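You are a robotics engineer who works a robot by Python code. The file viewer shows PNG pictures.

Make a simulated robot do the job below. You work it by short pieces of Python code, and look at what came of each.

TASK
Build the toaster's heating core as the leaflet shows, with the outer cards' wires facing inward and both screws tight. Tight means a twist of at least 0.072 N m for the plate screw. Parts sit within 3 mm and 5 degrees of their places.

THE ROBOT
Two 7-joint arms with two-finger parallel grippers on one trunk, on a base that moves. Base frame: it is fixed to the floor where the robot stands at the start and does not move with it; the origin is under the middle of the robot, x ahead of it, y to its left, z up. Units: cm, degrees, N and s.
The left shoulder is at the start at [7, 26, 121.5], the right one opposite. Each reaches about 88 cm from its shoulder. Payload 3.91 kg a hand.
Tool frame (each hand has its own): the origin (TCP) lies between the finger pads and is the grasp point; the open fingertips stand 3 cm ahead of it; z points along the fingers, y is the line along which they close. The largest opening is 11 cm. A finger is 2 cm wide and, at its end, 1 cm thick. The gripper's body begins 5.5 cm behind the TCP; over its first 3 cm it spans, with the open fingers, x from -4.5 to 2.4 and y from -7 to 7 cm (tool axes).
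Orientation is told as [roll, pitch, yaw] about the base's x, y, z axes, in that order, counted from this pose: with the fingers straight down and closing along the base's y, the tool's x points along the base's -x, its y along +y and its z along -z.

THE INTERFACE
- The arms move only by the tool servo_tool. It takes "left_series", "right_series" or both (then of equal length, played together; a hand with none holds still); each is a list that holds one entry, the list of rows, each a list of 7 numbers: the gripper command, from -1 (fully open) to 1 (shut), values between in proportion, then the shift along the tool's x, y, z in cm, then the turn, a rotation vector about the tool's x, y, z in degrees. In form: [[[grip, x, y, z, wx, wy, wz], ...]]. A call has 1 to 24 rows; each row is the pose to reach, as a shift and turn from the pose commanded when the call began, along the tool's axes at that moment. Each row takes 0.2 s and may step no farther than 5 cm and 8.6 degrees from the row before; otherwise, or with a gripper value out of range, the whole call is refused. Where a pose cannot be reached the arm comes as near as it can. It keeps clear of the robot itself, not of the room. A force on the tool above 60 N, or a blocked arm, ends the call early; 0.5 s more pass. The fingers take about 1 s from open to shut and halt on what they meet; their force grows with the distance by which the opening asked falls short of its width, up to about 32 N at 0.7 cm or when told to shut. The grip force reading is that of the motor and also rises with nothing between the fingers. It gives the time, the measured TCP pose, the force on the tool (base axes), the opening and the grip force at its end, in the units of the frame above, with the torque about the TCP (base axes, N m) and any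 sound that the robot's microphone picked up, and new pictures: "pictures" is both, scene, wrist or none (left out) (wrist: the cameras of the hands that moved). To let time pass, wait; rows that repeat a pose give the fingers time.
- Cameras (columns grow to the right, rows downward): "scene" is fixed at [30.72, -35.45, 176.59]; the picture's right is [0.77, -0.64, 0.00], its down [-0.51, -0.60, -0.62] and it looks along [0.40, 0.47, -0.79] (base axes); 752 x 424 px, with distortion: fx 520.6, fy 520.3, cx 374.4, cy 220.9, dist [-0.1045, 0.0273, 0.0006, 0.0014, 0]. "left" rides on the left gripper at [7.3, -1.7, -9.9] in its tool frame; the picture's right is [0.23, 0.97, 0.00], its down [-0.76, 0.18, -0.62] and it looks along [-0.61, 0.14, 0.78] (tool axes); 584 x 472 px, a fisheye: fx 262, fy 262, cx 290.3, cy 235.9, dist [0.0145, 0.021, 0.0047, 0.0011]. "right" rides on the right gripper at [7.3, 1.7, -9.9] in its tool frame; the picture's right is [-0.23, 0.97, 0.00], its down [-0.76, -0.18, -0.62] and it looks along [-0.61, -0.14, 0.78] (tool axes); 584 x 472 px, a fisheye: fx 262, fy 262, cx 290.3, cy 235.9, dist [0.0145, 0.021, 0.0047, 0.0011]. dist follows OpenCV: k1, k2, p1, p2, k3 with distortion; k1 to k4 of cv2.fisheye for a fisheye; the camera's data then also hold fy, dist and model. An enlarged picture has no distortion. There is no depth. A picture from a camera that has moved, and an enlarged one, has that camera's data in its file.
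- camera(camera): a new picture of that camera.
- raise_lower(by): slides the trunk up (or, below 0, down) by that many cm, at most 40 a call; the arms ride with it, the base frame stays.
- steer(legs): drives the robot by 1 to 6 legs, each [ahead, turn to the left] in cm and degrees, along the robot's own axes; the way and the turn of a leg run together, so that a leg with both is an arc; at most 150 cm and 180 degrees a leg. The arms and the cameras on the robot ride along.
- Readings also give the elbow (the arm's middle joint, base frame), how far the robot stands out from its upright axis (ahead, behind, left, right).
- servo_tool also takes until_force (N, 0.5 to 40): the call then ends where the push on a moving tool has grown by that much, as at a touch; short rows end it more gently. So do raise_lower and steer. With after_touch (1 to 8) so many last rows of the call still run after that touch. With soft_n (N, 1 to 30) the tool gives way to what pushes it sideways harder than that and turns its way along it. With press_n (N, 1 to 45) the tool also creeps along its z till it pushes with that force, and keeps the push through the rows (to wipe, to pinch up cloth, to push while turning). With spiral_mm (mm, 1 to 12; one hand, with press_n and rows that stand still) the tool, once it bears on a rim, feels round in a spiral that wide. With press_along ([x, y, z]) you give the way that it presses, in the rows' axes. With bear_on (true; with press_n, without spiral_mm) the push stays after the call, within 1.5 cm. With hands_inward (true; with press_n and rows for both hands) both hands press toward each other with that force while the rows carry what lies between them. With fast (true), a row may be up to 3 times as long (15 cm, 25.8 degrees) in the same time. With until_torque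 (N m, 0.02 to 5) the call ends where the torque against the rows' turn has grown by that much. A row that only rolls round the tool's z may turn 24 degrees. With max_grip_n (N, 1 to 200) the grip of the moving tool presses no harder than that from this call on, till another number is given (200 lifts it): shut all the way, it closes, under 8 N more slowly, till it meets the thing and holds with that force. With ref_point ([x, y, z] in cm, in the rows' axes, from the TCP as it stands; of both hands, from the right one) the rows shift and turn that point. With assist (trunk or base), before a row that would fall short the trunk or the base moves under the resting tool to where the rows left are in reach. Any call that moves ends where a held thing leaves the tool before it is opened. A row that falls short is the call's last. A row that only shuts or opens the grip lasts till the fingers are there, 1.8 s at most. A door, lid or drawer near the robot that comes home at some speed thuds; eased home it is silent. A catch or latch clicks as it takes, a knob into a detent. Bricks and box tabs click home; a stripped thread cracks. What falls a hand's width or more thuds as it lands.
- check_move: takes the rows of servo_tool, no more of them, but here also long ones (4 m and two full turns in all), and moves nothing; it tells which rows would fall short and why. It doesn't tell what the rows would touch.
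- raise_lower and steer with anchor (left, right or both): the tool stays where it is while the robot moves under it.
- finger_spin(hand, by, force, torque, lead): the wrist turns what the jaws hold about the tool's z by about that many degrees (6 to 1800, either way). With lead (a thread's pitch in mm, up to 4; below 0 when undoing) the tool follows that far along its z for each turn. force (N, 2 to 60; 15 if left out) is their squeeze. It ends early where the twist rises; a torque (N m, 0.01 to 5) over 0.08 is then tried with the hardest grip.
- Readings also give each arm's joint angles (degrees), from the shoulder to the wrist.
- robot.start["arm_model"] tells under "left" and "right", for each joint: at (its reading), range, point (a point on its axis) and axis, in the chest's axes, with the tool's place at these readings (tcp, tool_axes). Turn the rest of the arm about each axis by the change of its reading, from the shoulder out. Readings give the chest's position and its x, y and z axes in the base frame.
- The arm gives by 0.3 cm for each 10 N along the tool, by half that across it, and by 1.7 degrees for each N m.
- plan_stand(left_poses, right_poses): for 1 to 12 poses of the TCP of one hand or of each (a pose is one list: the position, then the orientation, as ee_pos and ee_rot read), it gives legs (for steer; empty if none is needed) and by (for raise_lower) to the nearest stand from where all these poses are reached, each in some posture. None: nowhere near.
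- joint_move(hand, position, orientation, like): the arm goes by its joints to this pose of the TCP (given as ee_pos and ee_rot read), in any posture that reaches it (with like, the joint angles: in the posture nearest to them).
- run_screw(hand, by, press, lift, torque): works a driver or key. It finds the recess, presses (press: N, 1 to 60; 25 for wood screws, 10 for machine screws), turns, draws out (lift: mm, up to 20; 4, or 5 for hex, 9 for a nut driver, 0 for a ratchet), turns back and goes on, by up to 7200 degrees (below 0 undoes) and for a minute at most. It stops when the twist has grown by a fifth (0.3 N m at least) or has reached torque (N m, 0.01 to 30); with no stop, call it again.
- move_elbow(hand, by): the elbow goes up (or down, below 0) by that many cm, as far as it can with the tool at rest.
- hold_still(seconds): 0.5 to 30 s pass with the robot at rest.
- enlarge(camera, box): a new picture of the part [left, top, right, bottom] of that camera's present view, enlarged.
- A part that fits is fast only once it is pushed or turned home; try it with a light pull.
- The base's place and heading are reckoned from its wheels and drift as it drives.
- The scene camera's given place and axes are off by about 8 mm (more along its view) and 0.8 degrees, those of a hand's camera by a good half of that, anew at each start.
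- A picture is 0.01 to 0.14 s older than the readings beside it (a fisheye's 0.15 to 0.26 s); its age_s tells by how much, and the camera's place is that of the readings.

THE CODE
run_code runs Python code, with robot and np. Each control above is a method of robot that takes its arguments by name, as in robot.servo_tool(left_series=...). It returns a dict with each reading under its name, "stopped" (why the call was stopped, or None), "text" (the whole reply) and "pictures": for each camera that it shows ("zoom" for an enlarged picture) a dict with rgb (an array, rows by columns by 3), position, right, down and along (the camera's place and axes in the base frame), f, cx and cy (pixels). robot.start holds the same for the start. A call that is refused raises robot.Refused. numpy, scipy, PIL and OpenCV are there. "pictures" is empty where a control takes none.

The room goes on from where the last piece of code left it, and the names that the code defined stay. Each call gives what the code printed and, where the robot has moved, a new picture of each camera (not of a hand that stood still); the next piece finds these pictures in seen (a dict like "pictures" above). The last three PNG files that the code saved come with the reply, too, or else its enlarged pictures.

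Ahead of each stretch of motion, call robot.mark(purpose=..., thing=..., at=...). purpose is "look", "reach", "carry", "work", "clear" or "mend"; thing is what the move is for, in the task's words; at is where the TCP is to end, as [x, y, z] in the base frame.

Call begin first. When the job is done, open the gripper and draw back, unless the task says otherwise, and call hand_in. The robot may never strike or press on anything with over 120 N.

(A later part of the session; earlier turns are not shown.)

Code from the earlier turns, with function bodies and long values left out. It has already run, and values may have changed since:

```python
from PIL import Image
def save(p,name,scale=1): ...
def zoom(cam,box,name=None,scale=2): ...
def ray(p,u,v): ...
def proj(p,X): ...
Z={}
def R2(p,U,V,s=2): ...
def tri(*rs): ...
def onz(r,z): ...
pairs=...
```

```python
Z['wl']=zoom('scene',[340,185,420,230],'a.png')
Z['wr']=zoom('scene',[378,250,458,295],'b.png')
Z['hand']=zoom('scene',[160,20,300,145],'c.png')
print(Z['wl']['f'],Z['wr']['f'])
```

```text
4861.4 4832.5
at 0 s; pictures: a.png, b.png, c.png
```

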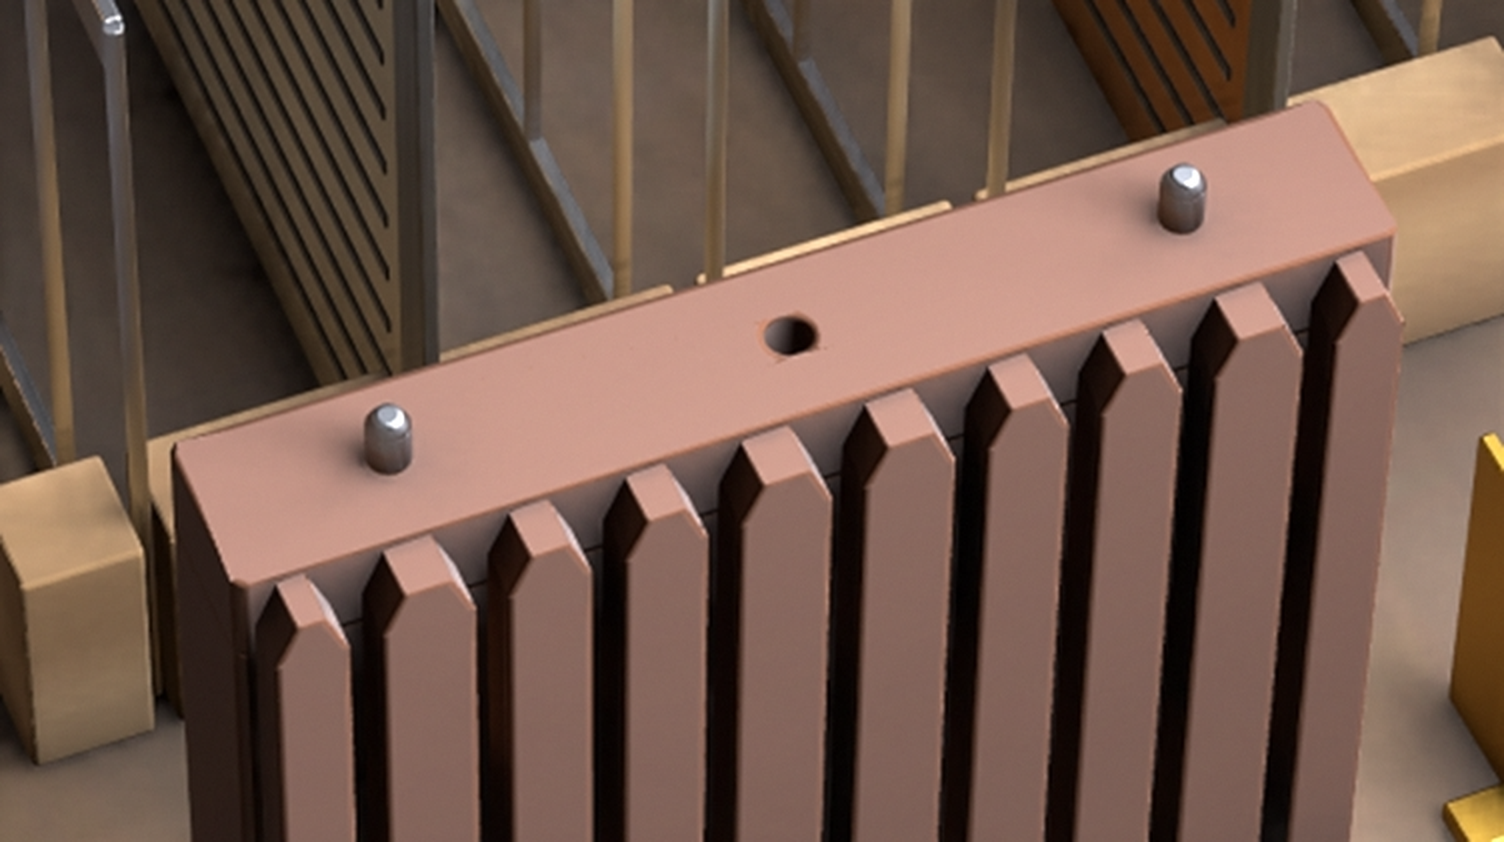

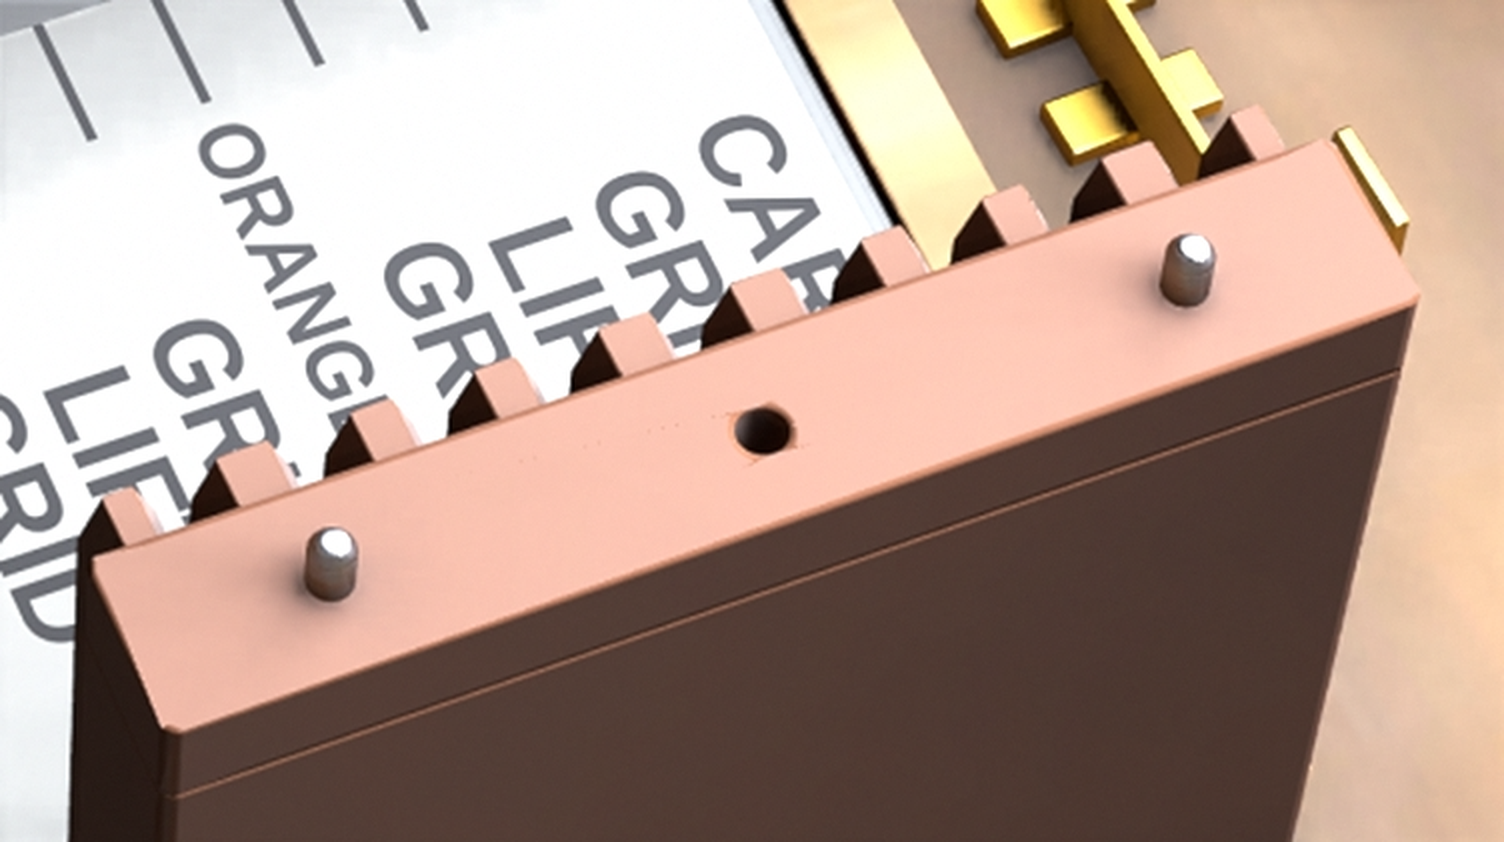

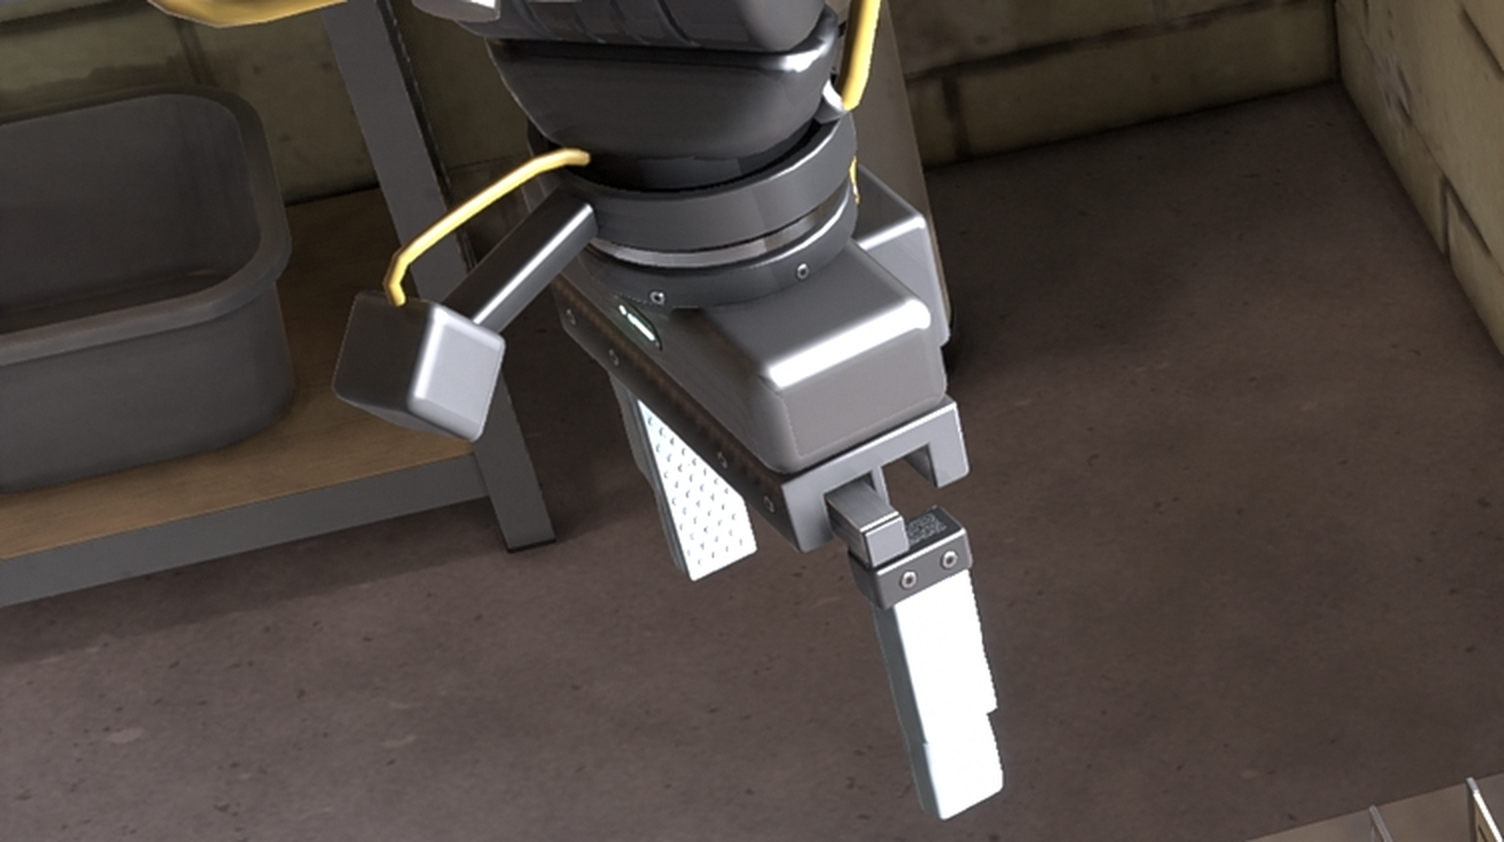

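```python
Z['l4']=zoom('left',[72,140,122,200],'a.png')
Z['lift']=zoom('scene',[408,200,508,280],'b.png')
Z['l5']=zoom('left',[20,100,95,180],'c.png')
print(Z['l4']['f'])
```

```text
1546.4
at 0 s; pictures: a.png, b.png, c.png
```

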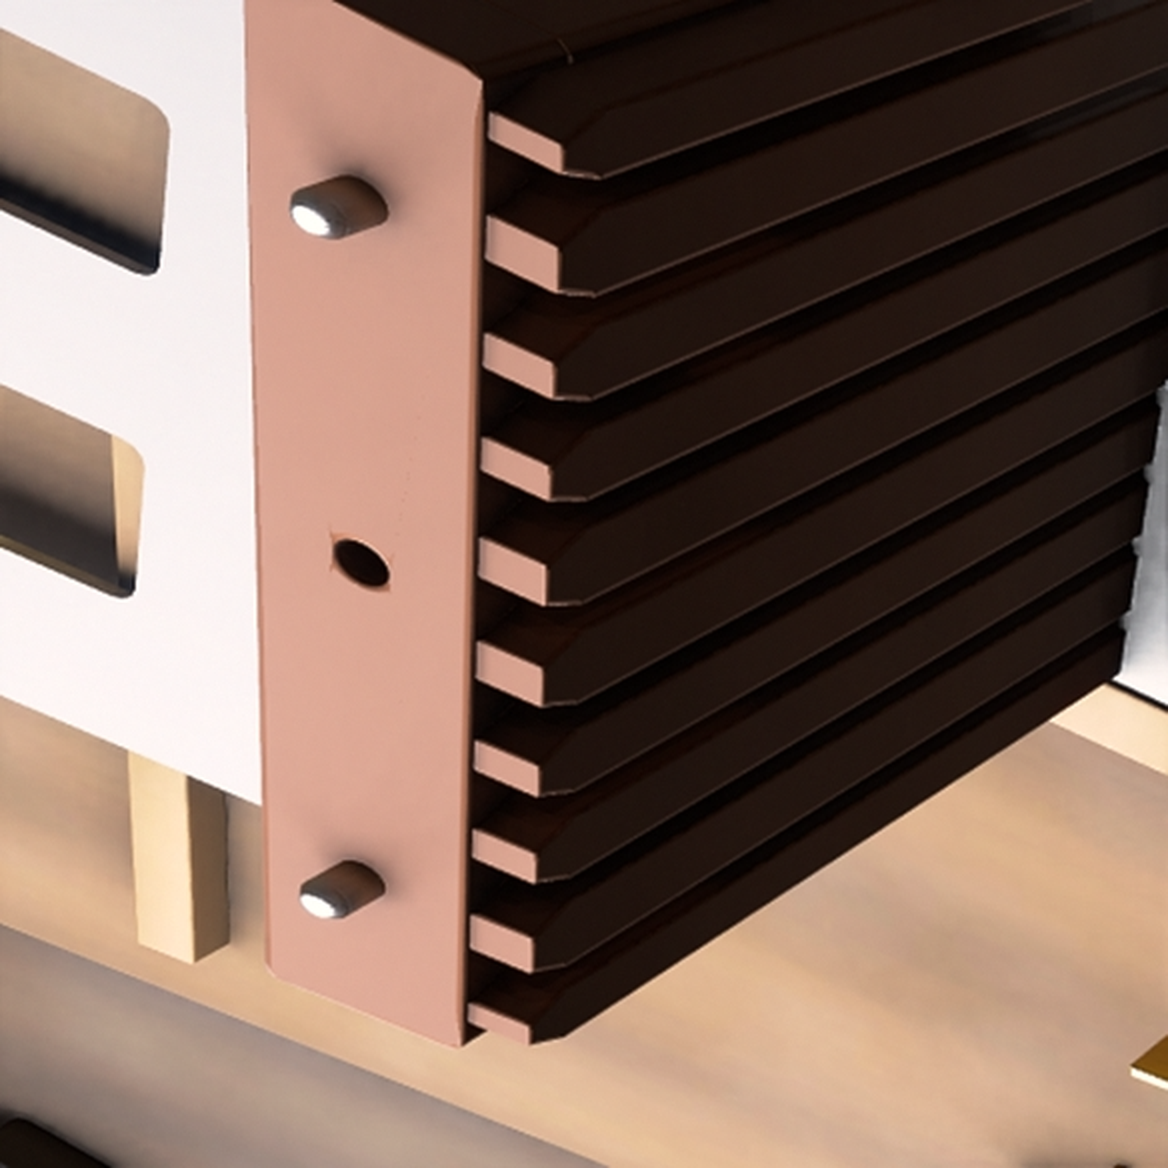

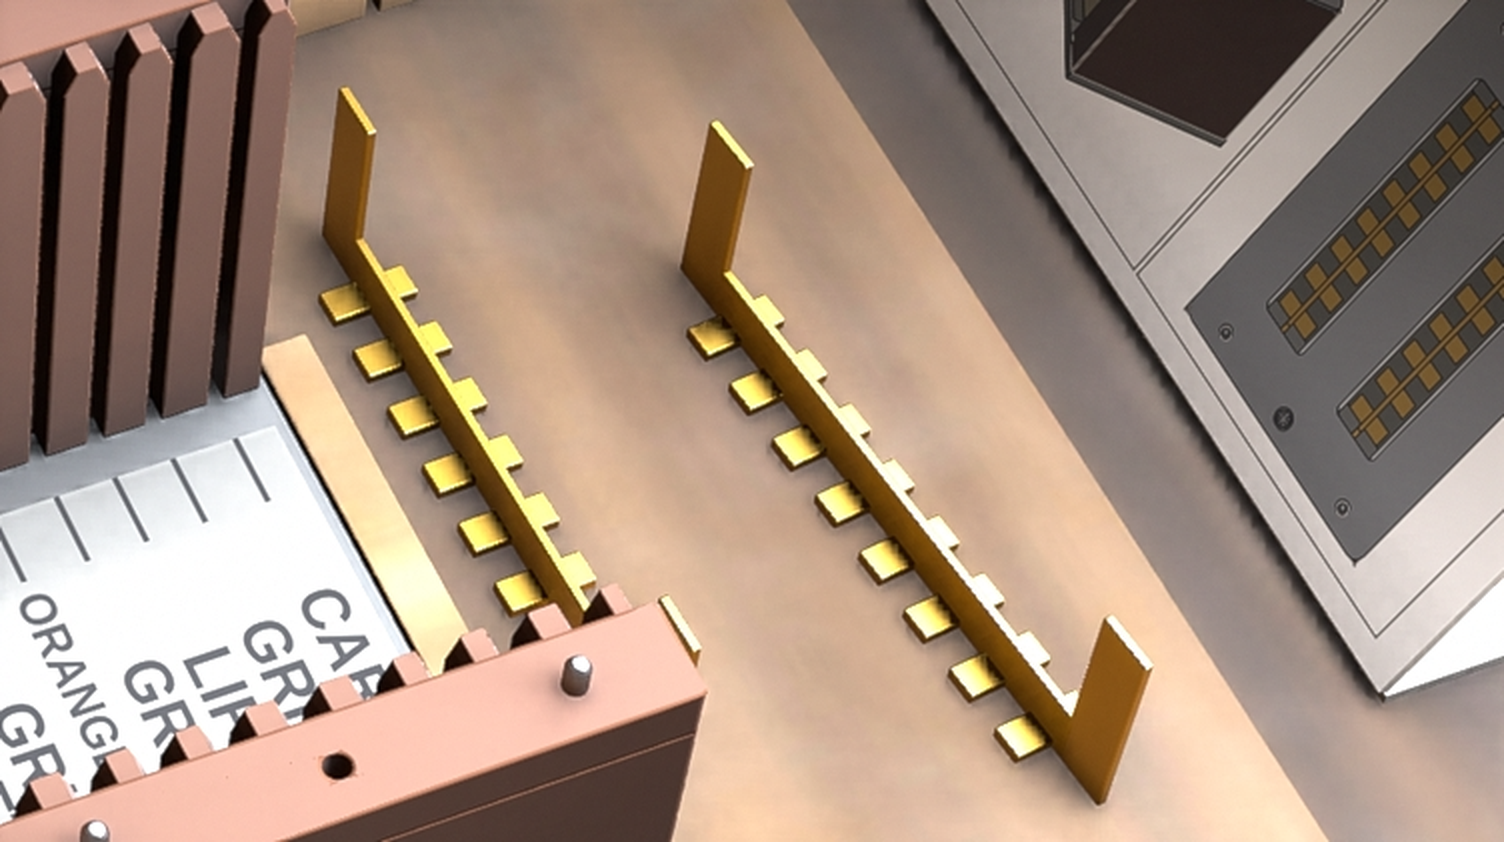

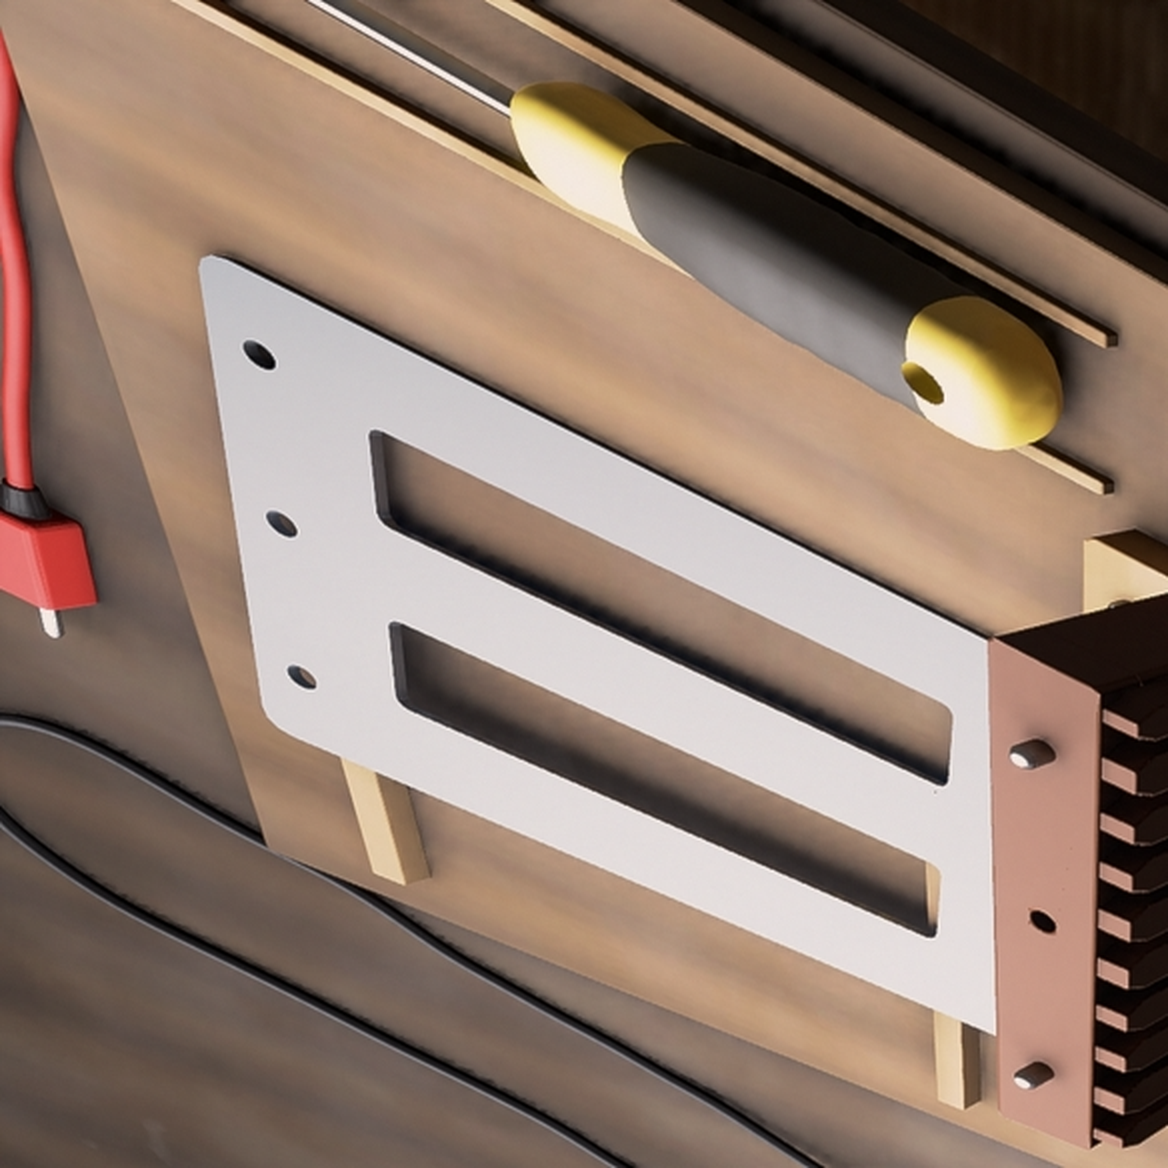

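```python
from scipy.optimize import least_squares
from scipy.spatial.transform import Rotation as Rot
P={};PR={}
def par(n,v,s=None,force=False):
    if n not in P or force:
        P[n]=float(v); PR[n]=(float(v),s)
for c,(st,sr) in {'scene':(0.8,0.8),'left':(0.45,0.45),'right':(0.45,0.45)}.items():
    for i in range(3): par(f'{c}_t{i}',0,st*(1.3 if i==2 else 0.8)); par(f'{c}_r{i}',0,sr*0.8)
for n in ('e0x','e0y','e0r'): par(n,0,1e-3)
CAM={}  # view -> (cam, epoch/shot)
for k in Z: CAM[k]=('left' if k[0]=='l' and k!='lift' else 'right' if k in('r1','r2') else 'scene',0)
def Rz(d):
    c,s=np.cos(np.radians(d)),np.sin(np.radians(d)); return np.array([[c,-s,0],[s,c,0],[0,0,1]])
def campose(k,P):
    p=Z[k];c,shot=CAM[k]
    Rm=np.stack([p['right'],p['down'],p['along']],1)
    u,_,vt=np.linalg.svd(Rm);Rm=u@vt
    t=p['position']+Rm@np.array([P[f'{c}_t{i}'] for i in range(3)])
    Rm=Rm@Rot.from_rotvec(np.radians([P[f'{c}_r{i}'] for i in range(3)])).as_matrix()
    if c!='scene':
        if shot==0:
            Q=Rz(P['e0r']);t=Q@t+np.array([P['e0x'],P['e0y'],0]);Rm=Q@Rm
        elif f's{shot}_t0' in P:
            t=t+np.array([P[f's{shot}_t{i}'] for i in range(3)])
            Rm=Rot.from_rotvec(np.radians([P[f's{shot}_r{i}'] for i in range(3)])).as_matrix()@Rm
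    return t,Rm
def cproj(k,X,P=P,cp=None):
    t,Rm=cp if cp is not None else campose(k,P);p=Z[k]
    d=(np.asarray(X,float)-t)@Rm
    uv=np.stack([p['cx']+p['f']*d[...,0]/d[...,2],p['cy']+p['f']*d[...,1]/d[...,2]],-1)
    return (uv+.5)*2-.5
def cray(k,U,V,P=P):
    t,Rm=campose(k,P);p=Z[k]
    d=Rm@np.array([((U+.5)/2-.5-p['cx'])/p['f'],((V+.5)/2-.5-p['cy'])/p['f'],1])
    return t,d/np.linalg.norm(d)
def L(n,P,a,b,z): return np.array([P[n+'x'],P[n+'y'],z])+Rz(P[n+'r'])@np.array([a,b,0])
for n,v in dict(Fx=70,Fy=4,Fr=-18,Zt=98,Zf=86.3,Zb=86,Bh=8.5,Ap=4.45,Hp=.7,Bi=7.3,Bo=9.5,Aw=6.5,Br=6.5,Dr=.2,Bt=4.3,S1=1.45,S2=2.75,S3=4.05,S4=5.5).items(): par(n,v)
PT={}
def F(P,a,b,z): return L('F',P,a,b,z)
for s,sn in((1,'L'),(-1,'R')):
    PT['hole'+sn]=lambda P,s=s:F(P,0,s*P['Bh'],P['Zt'])
    for t,tn in((1,'f'),(-1,'n')):
        PT['pin'+sn+tn]=lambda P,s=s,t=t:F(P,t*P['Ap'],s*P['Bh'],P['Zt']+P['Hp'])
        PT['ci'+sn+tn]=lambda P,s=s,t=t:F(P,t*P['Aw'],s*P['Bi'],P['Zt'])
        PT['co'+sn+tn]=lambda P,s=s,t=t:F(P,t*P['Aw'],s*P['Bo'],P['Zt'])
        PT['cb'+sn+tn]=lambda P,s=s,t=t:F(P,t*P['Aw'],s*P['Bo'],P['Zb'])
    for i in range(-4,5):
        PT[f'tick{sn}{i}']=lambda P,s=s,i=i:F(P,np.sign(i)*P.get(f'S{abs(i)}',0),s*P['Bt'],P['Zf'])
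def free(n,X):
    for i in range(3): par(f'{n}_{i}',X[i])
    PT[n]=lambda P,n=n:np.array([P[f'{n}_{i}'] for i in range(3)])
OBS=[]
def ob(k,*items,s=1.5):
    for n,U,V in items: OBS.append((k,n,U,V,s))
ob('wl',('holeL',790,336),('pinLn',390,413),('pinLf',1186,174),('ciLn',238,589),('ciLf',1399,229),('coLn',171,442),('coLf',1320,98),s=2)
ob('wr',('holeR',764,430),('pinRn',335,543),('pinRf',1193,248),('ciRn',90,558),('ciRf',1330,139),('coRn',167,736),('coRf',1421,298),s=2)
ob('l4',('holeR',361,563),('pinRn',310,218),('pinRf',317,905),('ciRn',483,76),('ciRf',461,1049),('coRf',267,975),s=2)
ob('l2',('coRn',211,394),('holeR',260,650),('tickR-4',720,442),('tickR-3',712,481),('tickR-2',705,515),('tickR-1',698,549),('tickR0',691,585),('tickR1',685,620),('tickR2',679,650),('tickR3',673,681),('tickR4',667,713),('tickL-4',987,585),('tickL-3',975,621),('tickL-2',964,652),('tickL-1',954,682))
ob('frame',('tickL-4',421,437),('tickL-3',458,426),('tickL-2',492,414),('tickL-1',525,403),('tickL0',562,391),('tickL1',599,379),('tickL2',634,367),('tickL3',667,356),('tickL4',702,344),('cbRn',540,796),('cbRf',904,667))
ob('r2',('tickL-4',678,509),('tickL-3',662,543),('tickL-2',647,573),('tickL-1',633,602),('tickL0',618,633),('tickL1',603,662),('tickL2',590,689),('tickL3',578,715),('tickL4',564,742),('tickR-4',411,487),('tickR-3',399,521),('tickR-2',388,552),('coRn',322,747),('cbRn',248,435))
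# plate holes: rigid plate
for n,v in dict(Px=70.3,Py=-22.3,Pr=-19,Pz=86.5,Pt=5).items(): par(n,v)
def PL(P,a,b,h=0): return np.array([P['Px'],P['Py'],P['Pz']])+Rz(P['Pr'])@Rot.from_euler('y',-P['Pt'],degrees=True).as_matrix()@np.array([a,b,h])
for s,sn in((1,'L'),(-1,'R')):
    for t,tn in((1,'f'),(0,'m'),(-1,'n')):
        PT['ph'+sn+tn]=lambda P,s=s,t=t:PL(P,t*P['Ap'],s*P['Bh'])
ob('plate',('phLn',473,272),('phLm',605,216),('phLf',736,161),('phRm',899,756),('phRf',1043,691))
ob('r1',('phLn',840,701),('phLm',825,808),('phLf',811,907),('phRm',290,767),('phRf',297,869),('phRn',282,656))
ob('l5',('phRn',259,355),('phRm',282,523),('phRf',302,677))
free('scrN',[64.4,-8.3,87.5]);free('scrF',[69.1,-9.8,87.4])
ob('plate',('scrN',263,233),('scrF',411,178));ob('r1',('scrN',963,600),('scrF',939,721))
for k,v in pairs.items():
    if k[0] in 'gco':
        free(k,tri(*[R2(Z[a],b,c) for a,b,c in v])[0])
        for a,b,c in v: ob(a,(k,b,c),s=3)
# lifts
for n,v in dict(Ax=79,Ay=0,Ar=-15,Bx=86,By=-3,Br_=0,LL=7.2,LH=4.5,LW=1.2,Lb=1.2).items(): par(n,v)
for n,v in dict(L1x=80,L1y=0,L1r=-15,L2x=86,L2y=-3,L2r=-19).items(): par(n,v)
for n in('L1','L2'):
  for s,sn in((1,'L'),(-1,'R')):
    PT[n+'to'+sn]=lambda P,n=n,s=s:L(n,P,0,s*P['LL'],P['Zb']+P['LH'])
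    PT[n+'ti'+sn]=lambda P,n=n,s=s:L(n,P,0,s*(P['LL']-P['LW']),P['Zb']+P['LH'])
    PT[n+'bo'+sn]=lambda P,n=n,s=s:L(n,P,-.1,s*P['LL'],P['Zb'])
    PT[n+'in'+sn]=lambda P,n=n,s=s:L(n,P,0,s*(P['LL']-P['LW']),P['Zb']+P['Lb'])
ob('lift',('L1toL',344,88),('L1tiL',373,133),('L1boL',324,233),('L1inL',361,240),('L1tiR',665,598),('L1toR',699,652),('L2toL',715,122),('L2tiL',749,167),('L2boL',681,268),('L2inL',729,273),('L2tiR',1111,617),('L2toR',1149,666),('L2boR',1099,804),s=2)
ob('l2',('L1toR',589,866),('L1tiR',626,881),('L2toR',463,976),('L2tiR',501,988),('L1inR',681,836),('L2inR',558,940),s=2)
EXTRA=[]
def solve(verbose=True,names=None,thr=2.5):
    names=names or list(P)
    x0=np.array([P[n] for n in names])
    def res(x):
        Q=dict(P);Q.update(zip(names,x));r=[];cps={};pts={}
        for k,n,U,V,s in OBS:
            if k not in cps: cps[k]=campose(k,Q)
            if n not in pts: pts[n]=PT[n](Q)
            r+=list((cproj(k,pts[n],Q,cps[k])-[U,V])/s)
        for n in names:
            v,s=PR[n]; r.append((Q[n]-v)/(s if s else 100))
        for e in EXTRA: r+=list(np.atleast_1d(e(Q)))
        return np.array(r)
    o=least_squares(res,x0,loss='soft_l1',f_scale=2.5,x_scale='jac')
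    P.update(zip(names,o.x))
    C=np.linalg.pinv(o.jac.T@o.jac);global SD;SD=dict(zip(names,np.sqrt(np.diag(C))))
    r=o.fun[:2*len(OBS)].reshape(-1,2)
    print('rms',np.sqrt((r**2).mean()))
    if verbose:
        for o_,rr in zip(OBS,r):
            if np.hypot(*rr)>thr: print('  big',o_,rr*o_[4])
def show(*pre):
    print('; '.join(f'{n}={P[n]:.2f}±{SD.get(n,0):.2f}' for n in P if not pre or n.startswith(pre)))
solve();show()
```

```text
rms 0.5558506186429846
  big ('r2', 'cbRn', 248, 435, 1.5) [-0.45 -5.75]
scene_t0=0.39±0.40; scene_r0=-0.58±0.08; scene_t1=0.43±0.28; scene_r1=0.52±0.16; scene_t2=-0.01±0.70; scene_r2=0.18±0.19; left_t0=0.16±0.31; left_r0=0.15±0.09; left_t1=-0.13±0.28; left_r1=-0.10±0.17; left_t2=-0.85±0.46; left_r2=-0.12±0.19; right_t0=0.13±0.29; right_r0=-0.26±0.13; right_t1=0.17±0.27; right_r1=-0.43±0.17; right_t2=0.58±0.43; right_r2=-0.18±0.19; e0x=-0.00±0.00; e0y=0.00±0.00; e0r=0.00±0.00; Fx=71.41±0.50; Fy=3.96±0.29; Fr=-18.82±0.24; Zt=97.65±0.56; Zf=85.22±0.67; Zb=84.44±0.68; Bh=8.65±0.09; Ap=4.47±0.05; Hp=0.67±0.02; Bi=7.61±0.08; Bo=9.62±0.10; Aw=6.53±0.07; Br=6.50±100.00; Dr=0.20±100.00; Bt=4.33±0.05; S1=1.40±0.03; S2=2.70±0.04; S3=3.99±0.05; S4=5.39±0.06; Px=71.16±0.51; Py=-23.52±0.43; Pr=-19.27±0.25; Pz=85.35±0.68; Pt=6.44±0.26; scrN_0=65.29±0.46; scrN_1=-9.24±0.33; scrN_2=86.24±0.67; scrF_0=70.00±0.49; scrF_1=-10.84±0.34; scrF_2=86.23±0.68; g1R_0=72.17±0.52; g1R_1=21.06±0.33; g1R_2=96.27±0.59; g1L_0=77.08±0.59; g1L_1=35.24±0.43; g1L_2=96.03±0.62; c1R_0=75.59±0.55; c1R_1=19.86±0.33; c1R_2=96.35±0.59; c1L_0=80.41±0.61; c1L_1=34.06±0.43; c1L_2=96.21±0.61; g2R_0=78.93±0.58; g2R_1=18.74±0.33; g2R_2=96.27±0.59; g2L_0=83.80±0.64; g2L_1=32.91±0.43; g2L_2=96.11±0.61; g3R_0=82.36±0.61; g3R_1=17.60±0.33; g3R_2=96.27±0.59; g3L_0=87.23±0.67; g3L_1=31.76±0.42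; g3L_2=96.11±0.61; oR_0=85.70±0.64; oR_1=16.41±0.33; oR_2=96.37±0.59; oL_0=90.61±0.70; oL_1=30.60±0.42; oL_2=96.20±0.61; g4R_0=89.16±0.67; g4R_1=15.29±0.34; g4R_2=96.30±0.59; Ax=79.00±100.00; Ay=0.00±100.00; Ar=-15.00±100.00; Bx=86.00±100.00; By=-3.00±100.00; Br_=-0.00±100.00; LL=7.48±0.08; LH=4.77±0.07; LW=1.30±0.03; Lb=1.19±0.06; L1x=81.86±0.59; L1y=3.80±0.31; L1r=-16.67±0.28; L2x=87.59±0.64; L2y=-1.88±0.34; L2r=-12.28±0.27
at 0 s; pictures: none, as the robot has not moved
```

```python
from PIL import ImageDraw
R0=np.diag([-1.,1,-1])
def Rm_(rpy): return Rot.from_euler('xyz',rpy,degrees=True).as_matrix()@R0
def rpy_(R): return Rot.from_matrix(R@R0).as_euler('xyz',degrees=True)
def overlay(k,segs=(),pts=(),name='a.png',gain=1,crop=None,sc=1):
    im=Z[k]['rgb']
    if gain!=1: im=(255*(im/255.)**(1/gain)).astype(np.uint8)
    im=Image.fromarray(im);im=im.resize((im.width*2,im.height*2),Image.LANCZOS);d=ImageDraw.Draw(im)
    cp=campose(k,P)
    for a,b,*c in segs:
        uv=cproj(k,[a,b],P,cp);d.line([tuple(uv[0]),tuple(uv[1])],fill=c[0] if c else 'lime',width=1)
    for a in pts:
        u,v=cproj(k,a,P,cp);d.ellipse([u-3,v-3,u+3,v+3],outline='red')
    if crop: im=im.crop(crop);im=im.resize((int(im.width*sc),int(im.height*sc)),Image.LANCZOS)
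    im.save(name)
def box(o,R,lo,hi,c='lime'):
    import itertools
    cs=list(itertools.product(*zip(lo,hi)));s=[]
    for i,a in enumerate(cs):
        for b in cs[i+1:]:
            if sum(x!=y for x,y in zip(a,b))==1: s.append((o+R@np.array(a),o+R@np.array(b),c))
    return s
CAM['hand']=('scene',0)
o=np.array(robot.start['left_ee_pos']);R=Rm_(robot.start['left_ee_rot'])
pc=Z['l1'];Rc=np.stack([pc['right'],pc['down'],pc['along']],1)
segs=box(o,R,(-1,-6.5,-3),(1,-5.5,3))+box(o,R,(-1,5.5,-3),(1,6.5,3))+box(o,R,(-4.5,-7,-8.5),(2.4,7,-5.5),'cyan')+box(pc['position'],Rc,(-1.25,-1.25,-2.6),(1.25,1.25,-.1),'red')
overlay('hand',segs,[pc['position']])
for px in [(365,125),(290,152),(540,100)]:
    p=robot.start['pictures']['scene'];r=(p['position'],ray(p,*px));print(px,onz(r,0),onz(r,83))
print(robot.start['pictures']['scene'].keys())
```

```text
(365, 125) [155.08 120.59   0.  ] [96.63 47.25 83.  ]
(290, 152) [115.25 128.81   0.  ] [75.52 51.61 83.  ]
(540, 100) [238.1  76.6   0. ] [140.63  23.94  83.  ]
dict_keys(['position', 'right', 'down', 'along', 'f', 'cx', 'cy', 'fy', 'dist', 'model', 'age_s', 'rgb'])
at 0 s; pictures: a.png
```

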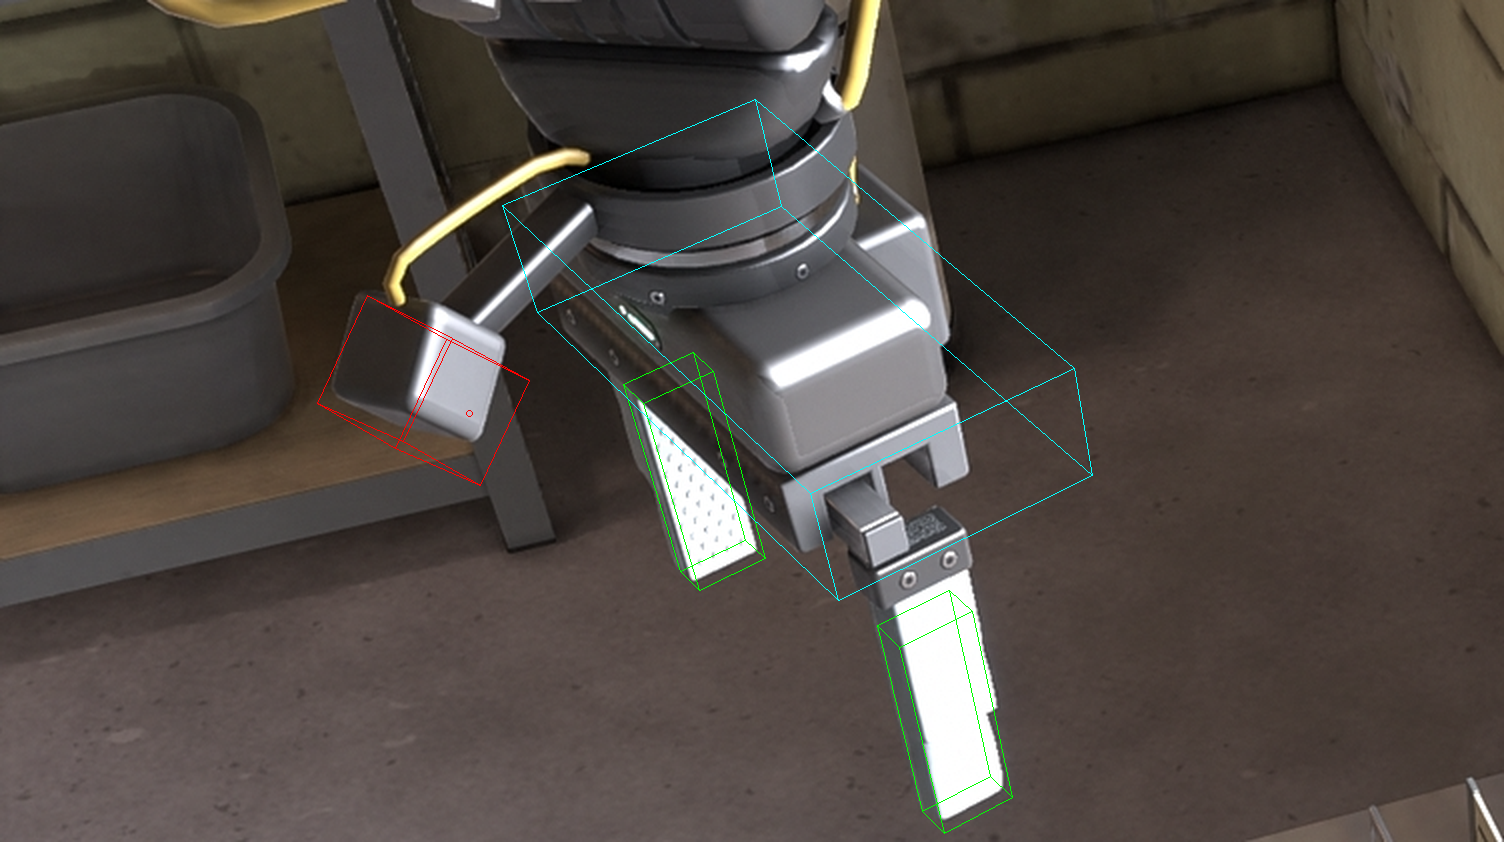

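```python
AM=robot.start['arm_model']
def fk(h,q):
    m=AM[h];T=np.eye(4);pts=[]
    for i in range(7):
        ax=np.array(m['axis'][i]);ax/=np.linalg.norm(ax);pt=np.array(m['point'][i])
        pts.append(T[:3,:3]@pt+T[:3,3])
        Rr=Rot.from_rotvec(ax*np.radians(q[i]-m['at'][i])).as_matrix()
        A=np.eye(4);A[:3,:3]=Rr;A[:3,3]=pt-Rr@pt;T=T@A
    return T[:3,:3]@np.array(m['tcp'])+T[:3,3],T[:3,:3]@np.array(m['tool_axes']).T,np.array(pts)
def ik(h,p,R,q0=None,wm=0.02):
    m=AM[h];rg=np.array(m['range']);mid=rg.mean(1);half=(rg[:,1]-rg[:,0])/2
    q0=np.clip(np.array(q0 if q0 is not None else m['at'],float),rg[:,0]+.01,rg[:,1]-.01)
    def r(q):
        a,b,_=fk(h,q)
        return np.r_[a-p,np.degrees(Rot.from_matrix(b@R.T).as_rotvec())*.5,wm*((q-mid)/half)**4]
    o=least_squares(r,q0,bounds=(rg[:,0],rg[:,1]))
    return o.x,np.linalg.norm(o.fun[:6]),np.min(np.minimum(o.x-rg[:,0],rg[:,1]-o.x))
TH=-18.8
ex=Rz(TH)[:,0];ey=Rz(TH)[:,1]
tg={'L2':(83.5,25.3,88,-90+6.5),'L1':(76.3,28.8,88,-88),'frLow':(63.6,25.6,88.7,-90),'frHi':(71.7,26.8,113,-90),'frHiN':(61,26.8,113,-90),'g1':(61.5,50.7,98.5,-90),'g1hi':(61.5,50.7,113,-90),'cF':(83.1,50.7,98.5,-90),'cFhi':(83.1,50.7,113,-90),'plate':(75,.7,88,-90),'scr':(69.8,12.3,89,-90),'holeR':(66.3,18.1,101,-90),'holeL':(66.3,35.4,101,-90),'drv':(66.3,35.4,118,-90)}
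for sx,sy,hz,hd in [(19,12,121.5,0),(19,20,121.5,0),(19,12,111,0),(19,12,131,0),(21,6,116,15)]:
    print('stand',sx,sy,hz,hd)
    for k,(a,b,z,yw) in tg.items():
        q,e,mg=ik('left',Rz(-hd)@np.array([a-sx,b-sy,z-hz]),Rm_([0,0,yw-hd]),q0=[135,22,-127,78,-80,43,30])
        print('  ',k,q.round(0),round(e,2),round(mg,1))
# table front edge
for k,pts_ in (('r1',[(0,160),(600,205),(1160,257)]),):
    for u,v in pts_:
        X=onz(cray(k,u,v),82.9);print('edge',X@ex,X@ey)
```

```text
stand 19 12 121.5 0
   L2 [  93.    3. -121.   54.  -66.   20.   61.] 0.0 17.9
   L1 [  96.   16. -119.   84.  -64.    9.   70.] 0.0 20.0
   frLow [  99.   17. -118.  114.  -63.   -2.   95.] 0.0 21.1
   frHi [ 131.   15. -122.   98.  -65.   36.   80.] 0.0 19.4
   frHiN [ 134.   22. -113.  123.  -63.   32.  100.] 0.0 21.1
   g1 [ 121.   56. -127.  123.  -72.    8.   63.] 0.0 12.1
   g1hi [ 146.   50. -134.  120.  -76.   30.   60.] 0.0 7.9
   cF [ 107.   29. -129.   62.  -70.   28.   33.] 0.0 14.0
   cFhi [ 123.   21. -144.   56.  -74.   48.   27.] 0.0 2.7
   plate [  88.  -23. -109.   42.  -74.   12.   67.] 1.32 0.0
   scr [  98.   -3. -116.   86.  -64.   10.   89.] 0.0 19.7
   holeR [ 116.    7. -116.  107.  -61.   19.   99.] 0.0 22.7
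   holeL [ 118.   31. -121.  118.  -65.   14.   83.] 0.0 18.6
   drv [ 142.   28. -124.  110.  -68.   39.   76.] 0.0 15.9
stand 19 20 121.5 0
   L2 [  92.  -10. -125.   41.  -66.   27.   62.] 0.0 13.1
   L1 [  96.    5. -118.   77.  -64.   12.   75.] 0.0 20.0
   frLow [  99.    5. -117.  107.  -62.    1.  100.] 0.0 21.6
   frHi [ 129.    5. -120.   91.  -63.   39.   86.] 0.0 20.9
   frHiN [ 133.   10. -110.  116.  -61.   33.  107.] 0.0 23.5
   g1 [ 118.   45. -123.  128.  -68.    8.   79.] 0.0 15.9
   g1hi [ 141.   42. -126.  125.  -71.   31.   76.] 0.0 13.1
   cF [ 108.   23. -127.   67.  -68.   26.   44.] 0.0 15.6
   cFhi [ 124.   16. -139.   63.  -72.   46.   39.] 0.0 7.9
   plate [ 84. -23. -97.  44. -74.  -1.  68.] 6.28 0.0
   scr [  96.  -15. -115.   70.  -66.   14.   87.] 0.0 7.5
   holeR [ 115.   -5. -114.   96.  -62.   22.  101.] 0.0 18.3
   holeL [ 117.   20. -118.  115.  -63.   16.   92.] 0.0 21.1
   drv [ 139.   19. -119.  108.  -65.   41.   86.] 0.0 19.2
stand 19 12 111 0
   L2 [ 106.    3. -126.   61.  -67.   31.   66.] 0.0 17.4
   L1 [ 111.   16. -122.   89.  -65.   20.   74.] 0.0 19.4
   frLow [ 115.   18. -117.  119.  -62.   12.   99.] 0.0 21.8
   frHi [ 143.   10. -128.   88.  -67.   52.   71.] 0.0 17.1
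   frHiN [ 148.   20. -115.  113.  -66.   48.   91.] 0.0 18.2
   g1 [ 140.   52. -132.  122.  -75.   24.   62.] 0.0 9.0
   g1hi [ 160.   41. -142.  110.  -79.   45.   50.] 0.0 5.0
   cF [ 119.   24. -139.   59.  -73.   41.   30.] 0.0 8.2
   cFhi [ 130.   17. -147.   49.  -84.   54.   17.] 2.37 0.0
   plate [ 103.  -23. -114.   49.  -74.   28.   74.] 0.9 0.0
   scr [ 112.   -3. -116.   91.  -62.   22.   94.] 0.0 20.3
   holeR [ 129.    7. -115.  105.  -61.   33.   97.] 0.0 22.6
   holeL [ 133.   30. -122.  115.  -67.   30.   81.] 0.0 17.3
   drv [ 154.   20. -133.   97.  -71.   56.   64.] 0.0 12.6
stand 19 12 131 0
   L2 [  80.   -2. -117.   35.  -65.   15.   49.] 0.0 18.6
   L1 [  83.   15. -114.   73.  -63.    1.   61.] 0.0 20.7
   frLow [  85.   17. -117.  104.  -63.  -12.   86.] 0.0 20.9
   frHi [ 119.   16. -120.  101.  -64.   23.   83.] 0.0 20.3
   frHiN [ 122.   20. -115.  126.  -62.   16.  103.] 0.0 17.8
   g1 [ 101.   57. -120.  118.  -69.   -4.   59.] 0.0 15.4
   g1hi [ 131.   55. -130.  124.  -73.   16.   63.] 0.0 10.6
   cF [  95.   29. -121.   56.  -67.   19.   30.] 0.0 16.6
   cFhi [ 114.   27. -133.   62.  -71.   33.   32.] 0.0 12.5
   plate [  75.  -23. -106.   33.  -70.    1.   58.] 2.51 0.0
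   scr [  84.   -4. -115.   75.  -65.    0.   80.] 0.0 18.9
   holeR [ 103.    6. -117.  103.  -62.    7.   96.] 0.0 21.7
   holeL [ 104.   31. -120.  114.  -65.    2.   80.] 0.0 19.3
   drv [ 129.   31. -122.  117.  -66.   25.   82.] 0.0 17.8
stand 21 6 116 15
   L2 [  98.  -16. -135.   38.  -63.   41.   52.] 0.0 7.0
   L1 [ 102.    2. -120.   73.  -65.   20.   59.] 0.0 19.4
   frLow [ 107.    9. -117.  109.  -62.    8.   84.] 0.0 22.2
   frHi [ 135.    1. -124.   82.  -64.   48.   63.] 0.0 19.6
   frHiN [ 140.   13. -113.  110.  -63.   41.   82.] 0.0 21.4
   g1 [ 124.   40. -127.  108.  -69.   20.   48.] 0.0 14.8
   g1hi [ 143.   33. -134.  100.  -73.   40.   41.] 0.0 11.4
   cF [ 105.    2. -147.   30.  -69.   55.   16.] 0.81 0.0
   cFhi [ 119.    3. -147.   36.  -77.   59.   12.] 3.78 0.0
   plate [ 91. -23. -96.  55. -79.   4.  64.] 4.3 0.0
   scr [ 105.  -12. -114.   82.  -64.   18.   81.] 0.0 10.6
   holeR [ 123.   -1. -113.  100.  -61.   28.   87.] 0.0 21.5
   holeL [ 123.   19. -121.  105.  -64.   26.   68.] 0.0 19.9
   drv [ 144.   13. -127.   93.  -67.   51.   57.] 0.0 16.7
edge 55.11662209969847 -14.305528490637986
edge 54.87038392871688 1.312932994771575
edge 54.93725531383221 16.379814886056558
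at 0 s; pictures: none, as the robot has not moved
```

```python
tgR={'plate':(75,.7,88,90),'plateHi':(75,.7,104,90),'frame':(66.3,26.8,101,90),'scr':(69.8,12.3,89,90),'holeR':(66.3,18.1,101,90),'holeL':(66.3,35.4,101,90),'drv':(61,3,88,90)}
for sx,sy,hz,hd in [(21.5,3.6,121.5,0),(21.5,3.6,128,0),(21,10,121.5,0),(21,10,128,0)]:
    print('stand',sx,sy,hz,hd)
    for k,(a,b,z,yw) in tg.items():
        q,e,mg=ik('left',Rz(-hd)@np.array([a-sx,b-sy,z-hz]),Rm_([0,0,yw-hd]),q0=[135,22,-127,78,-80,43,30])
        print('  ',k,q.round(0),round(e,2),round(mg,1))
    for k,(a,b,z,yw) in tgR.items():
        q,e,mg=ik('right',Rz(-hd)@np.array([a-sx,b-sy,z-hz]),Rm_([0,0,yw-hd]),q0=[121,12,-84,121,-80,32,-100])
        print('   R',k,q.round(0),round(e,2),round(mg,1))
_=zoom('right',[60,20,540,260],'a.png')
_=zoom('left',[0,0,400,260],'b.png')
```

```text
stand 21.5 3.6 121.5 0
   L2 [  95.   17. -119.   70.  -65.   14.   61.] 0.0 18.8
   L1 [  97.   29. -119.   93.  -65.    5.   66.] 0.0 19.4
   frLow [ 100.   31. -120.  123.  -65.   -6.   89.] 0.0 19.5
   frHi [ 134.   27. -124.  107.  -67.   33.   75.] 0.0 16.9
   frHiN [ 138.   35. -116.  132.  -66.   31.   94.] 0.0 12.2
   g1 [ 127.   68. -132.  119.  -78.    8.   47.] 0.0 6.2
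   g1hi [ 156.   59. -145.  116.  -83.   28.   44.] 0.0 1.0
   cF [ 108.   37. -130.   61.  -72.   27.   23.] 0.0 12.4
   cFhi [ 124.   28. -147.   54.  -77.   46.   16.] 0.0 0.0
   plate [  95.   -9. -117.   71.  -65.   13.   82.] 0.0 13.6
   scr [  99.    9. -118.  102.  -63.    4.   91.] 0.0 21.4
   holeR [ 118.   19. -117.  120.  -62.   14.   98.] 0.0 21.6
   holeL [ 122.   45. -125.  122.  -69.   13.   74.] 0.0 15.2
   drv [ 147.   38. -130.  115.  -73.   38.   67.] 0.0 11.3
   R plate [ 101.  -23. -140.  143.  -84.  -52. -172.] 25.52 0.0
   R plateHi [ 116.  -22. -120.  144.  -84.  -31. -172.] 27.07 0.0
   R frame [ 111.  -23.  -93.  133.  -84.  -19. -172.] 29.04 0.0
   R scr [ 102.  -23. -120.  139.  -84.  -38. -172.] 25.63 0.0
   R holeR [ 113.  -23.  -98.  140.  -84.  -19. -172.] 25.36 0.0
   R holeL [ 104.  -23. -147.   32.   62.   89. -172.] 25.15 0.0
   R drv [  97.  -23. -123.  144.  -84.  -36. -172.] 17.81 0.0
stand 21.5 3.6 128 0
   L2 [  86.   16. -116.   62.  -64.    9.   56.] 0.0 19.6
   L1 [  87.   28. -115.   87.  -64.   -1.   61.] 0.0 20.5
   frLow [  89.   31. -118.  117.  -64.  -14.   83.] 0.0 19.9
   frHi [ 125.   29. -123.  110.  -66.   24.   78.] 0.0 18.0
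   frHiN [ 129.   34. -118.  135.  -65.   20.   97.] 0.0 9.0
   g1 [ 110.   70. -124.  117.  -74.   -0.   45.] 0.0 10.2
   g1hi [ 145.   64. -140.  119.  -81.   19.   47.] 0.0 2.7
   cF [  99.   38. -124.   58.  -69.   21.   22.] 0.0 14.8
   cFhi [ 118.   33. -138.   59.  -75.   36.   21.] 0.0 8.7
   plate [  85.  -10. -115.   63.  -66.    6.   76.] 0.0 12.7
   scr [  90.    9. -117.   96.  -63.   -3.   86.] 0.0 21.0
   holeR [ 108.   19. -118.  118.  -63.    5.   96.] 0.0 21.3
   holeL [ 110.   45. -123.  121.  -68.    3.   72.] 0.0 16.4
   drv [ 138.   42. -127.  120.  -71.   28.   71.] 0.0 13.1
   R plate [  93.  -23. -147.  136.  -84.  -58. -172.] 26.07 0.0
   R plateHi [ 110.  -23. -129.  144.  -84.  -41. -172.] 25.9 0.0
   R frame [ 105.  -23. -100.  132.  -84.  -26. -172.] 29.43 0.0
   R scr [  94.  -23. -128.  135.  -84.  -46. -172.] 26.48 0.0
   R holeR [ 107.  -23. -105.  139.  -84.  -27. -172.] 25.46 0.0
   R holeL [  87.  -23. -147.   16.   84.  100. -157.] 26.76 0.0
   R drv [  91.  -23. -133.  144.  -84.  -47. -172.] 18.54 0.0
stand 21 10 121.5 0
   L2 [  94.    9. -120.   65.  -65.   16.   65.] 0.0 18.8
   L1 [  97.   20. -118.   90.  -64.    6.   72.] 0.0 20.1
   frLow [ 100.   20. -119.  120.  -63.   -4.   96.] 0.0 20.8
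   frHi [ 132.   19. -122.  104.  -65.   34.   82.] 0.0 19.2
   frHiN [ 136.   25. -112.  128.  -63.   31.  102.] 0.0 15.7
   g1 [ 123.   61. -129.  126.  -74.    8.   61.] 0.0 10.3
   g1hi [ 150.   54. -137.  123.  -78.   30.   58.] 0.0 5.7
   cF [ 109.   33. -128.   68.  -70.   25.   33.] 0.0 13.9
   cFhi [ 126.   26. -142.   63.  -75.   44.   28.] 0.0 4.7
   plate [  93.  -21. -118.   54.  -68.   19.   78.] 0.0 2.1
   scr [  99.    0. -117.   93.  -63.    7.   93.] 0.0 21.0
   holeR [ 117.   10. -115.  113.  -61.   16.  102.] 0.0 22.8
   holeL [ 119.   35. -122.  122.  -66.   13.   83.] 0.0 17.9
   drv [ 144.   32. -124.  115.  -69.   39.   77.] 0.0 14.9
   R plate [ 100.  -23. -147.  144.  -84.  -56. -172.] 24.63 0.0
   R plateHi [ 113.  -22. -131.  144.  -84.  -39. -172.] 27.21 0.0
   R frame [ 113.  -23.  -97.  138.  -84.  -20. -172.] 26.53 0.0
   R scr [ 102.  -23. -127.  143.  -84.  -43. -172.] 23.88 0.0
   R holeR [ 114.  -23. -102.  144.  -84.  -21. -172.] 23.51 0.0
   R holeL [  97.  -23. -146.   23.   84.  103. -153.] 20.39 0.0
   R drv [  94.  -23. -134.  144.  -84.  -43. -172.] 17.01 0.0
stand 21 10 128 0
   L2 [  86.    7. -116.   56.  -65.   11.   59.] 0.0 19.1
   L1 [  88.   20. -116.   84.  -63.    1.   67.] 0.0 20.6
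   frLow [  89.   20. -119.  113.  -63.  -12.   91.] 0.0 20.6
   frHi [ 124.   20. -120.  107.  -64.   25.   84.] 0.0 20.0
   frHiN [ 127.   24. -114.  131.  -62.   20.  105.] 0.0 12.7
   g1 [ 109.   62. -123.  123.  -71.   -2.   59.] 0.0 12.9
   g1hi [ 139.   58. -133.  126.  -76.   20.   61.] 0.0 7.6
   cF [ 100.   34. -123.   65.  -68.   19.   32.] 0.0 15.9
   cFhi [ 119.   30. -135.   67.  -73.   34.   32.] 0.0 11.4
   plate [  79.  -23. -108.   37.  -74.    5.   62.] 0.0 0.0
   scr [  89.   -0. -116.   87.  -64.    0.   88.] 0.0 20.2
   holeR [ 108.    9. -117.  112.  -62.    8.  100.] 0.0 22.2
   holeL [ 109.   35. -121.  121.  -66.    4.   82.] 0.0 18.5
   drv [ 135.   34. -123.  120.  -68.   29.   81.] 0.0 16.5
   R plate [  95.  -23. -147.  140.  -84.  -55. -172.] 25.28 0.0
   R plateHi [ 107.  -23. -141.  144.  -84.  -50. -172.] 25.58 0.0
   R frame [ 106.  -23. -104.  137.  -84.  -27. -172.] 26.7 0.0
   R scr [  94.  -23. -135.  138.  -84.  -50. -172.] 24.57 0.0
   R holeR [ 108.  -23. -110.  144.  -84.  -29. -172.] 23.34 0.0
   R holeL [ 104.  -23.  -99.  130.  -84.  -26. -172.] 30.78 0.0
   R drv [  89.  -23. -144.  144.  -84.  -54. -172.] 16.98 0.0
at 0 s; pictures: a.png, b.png
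```

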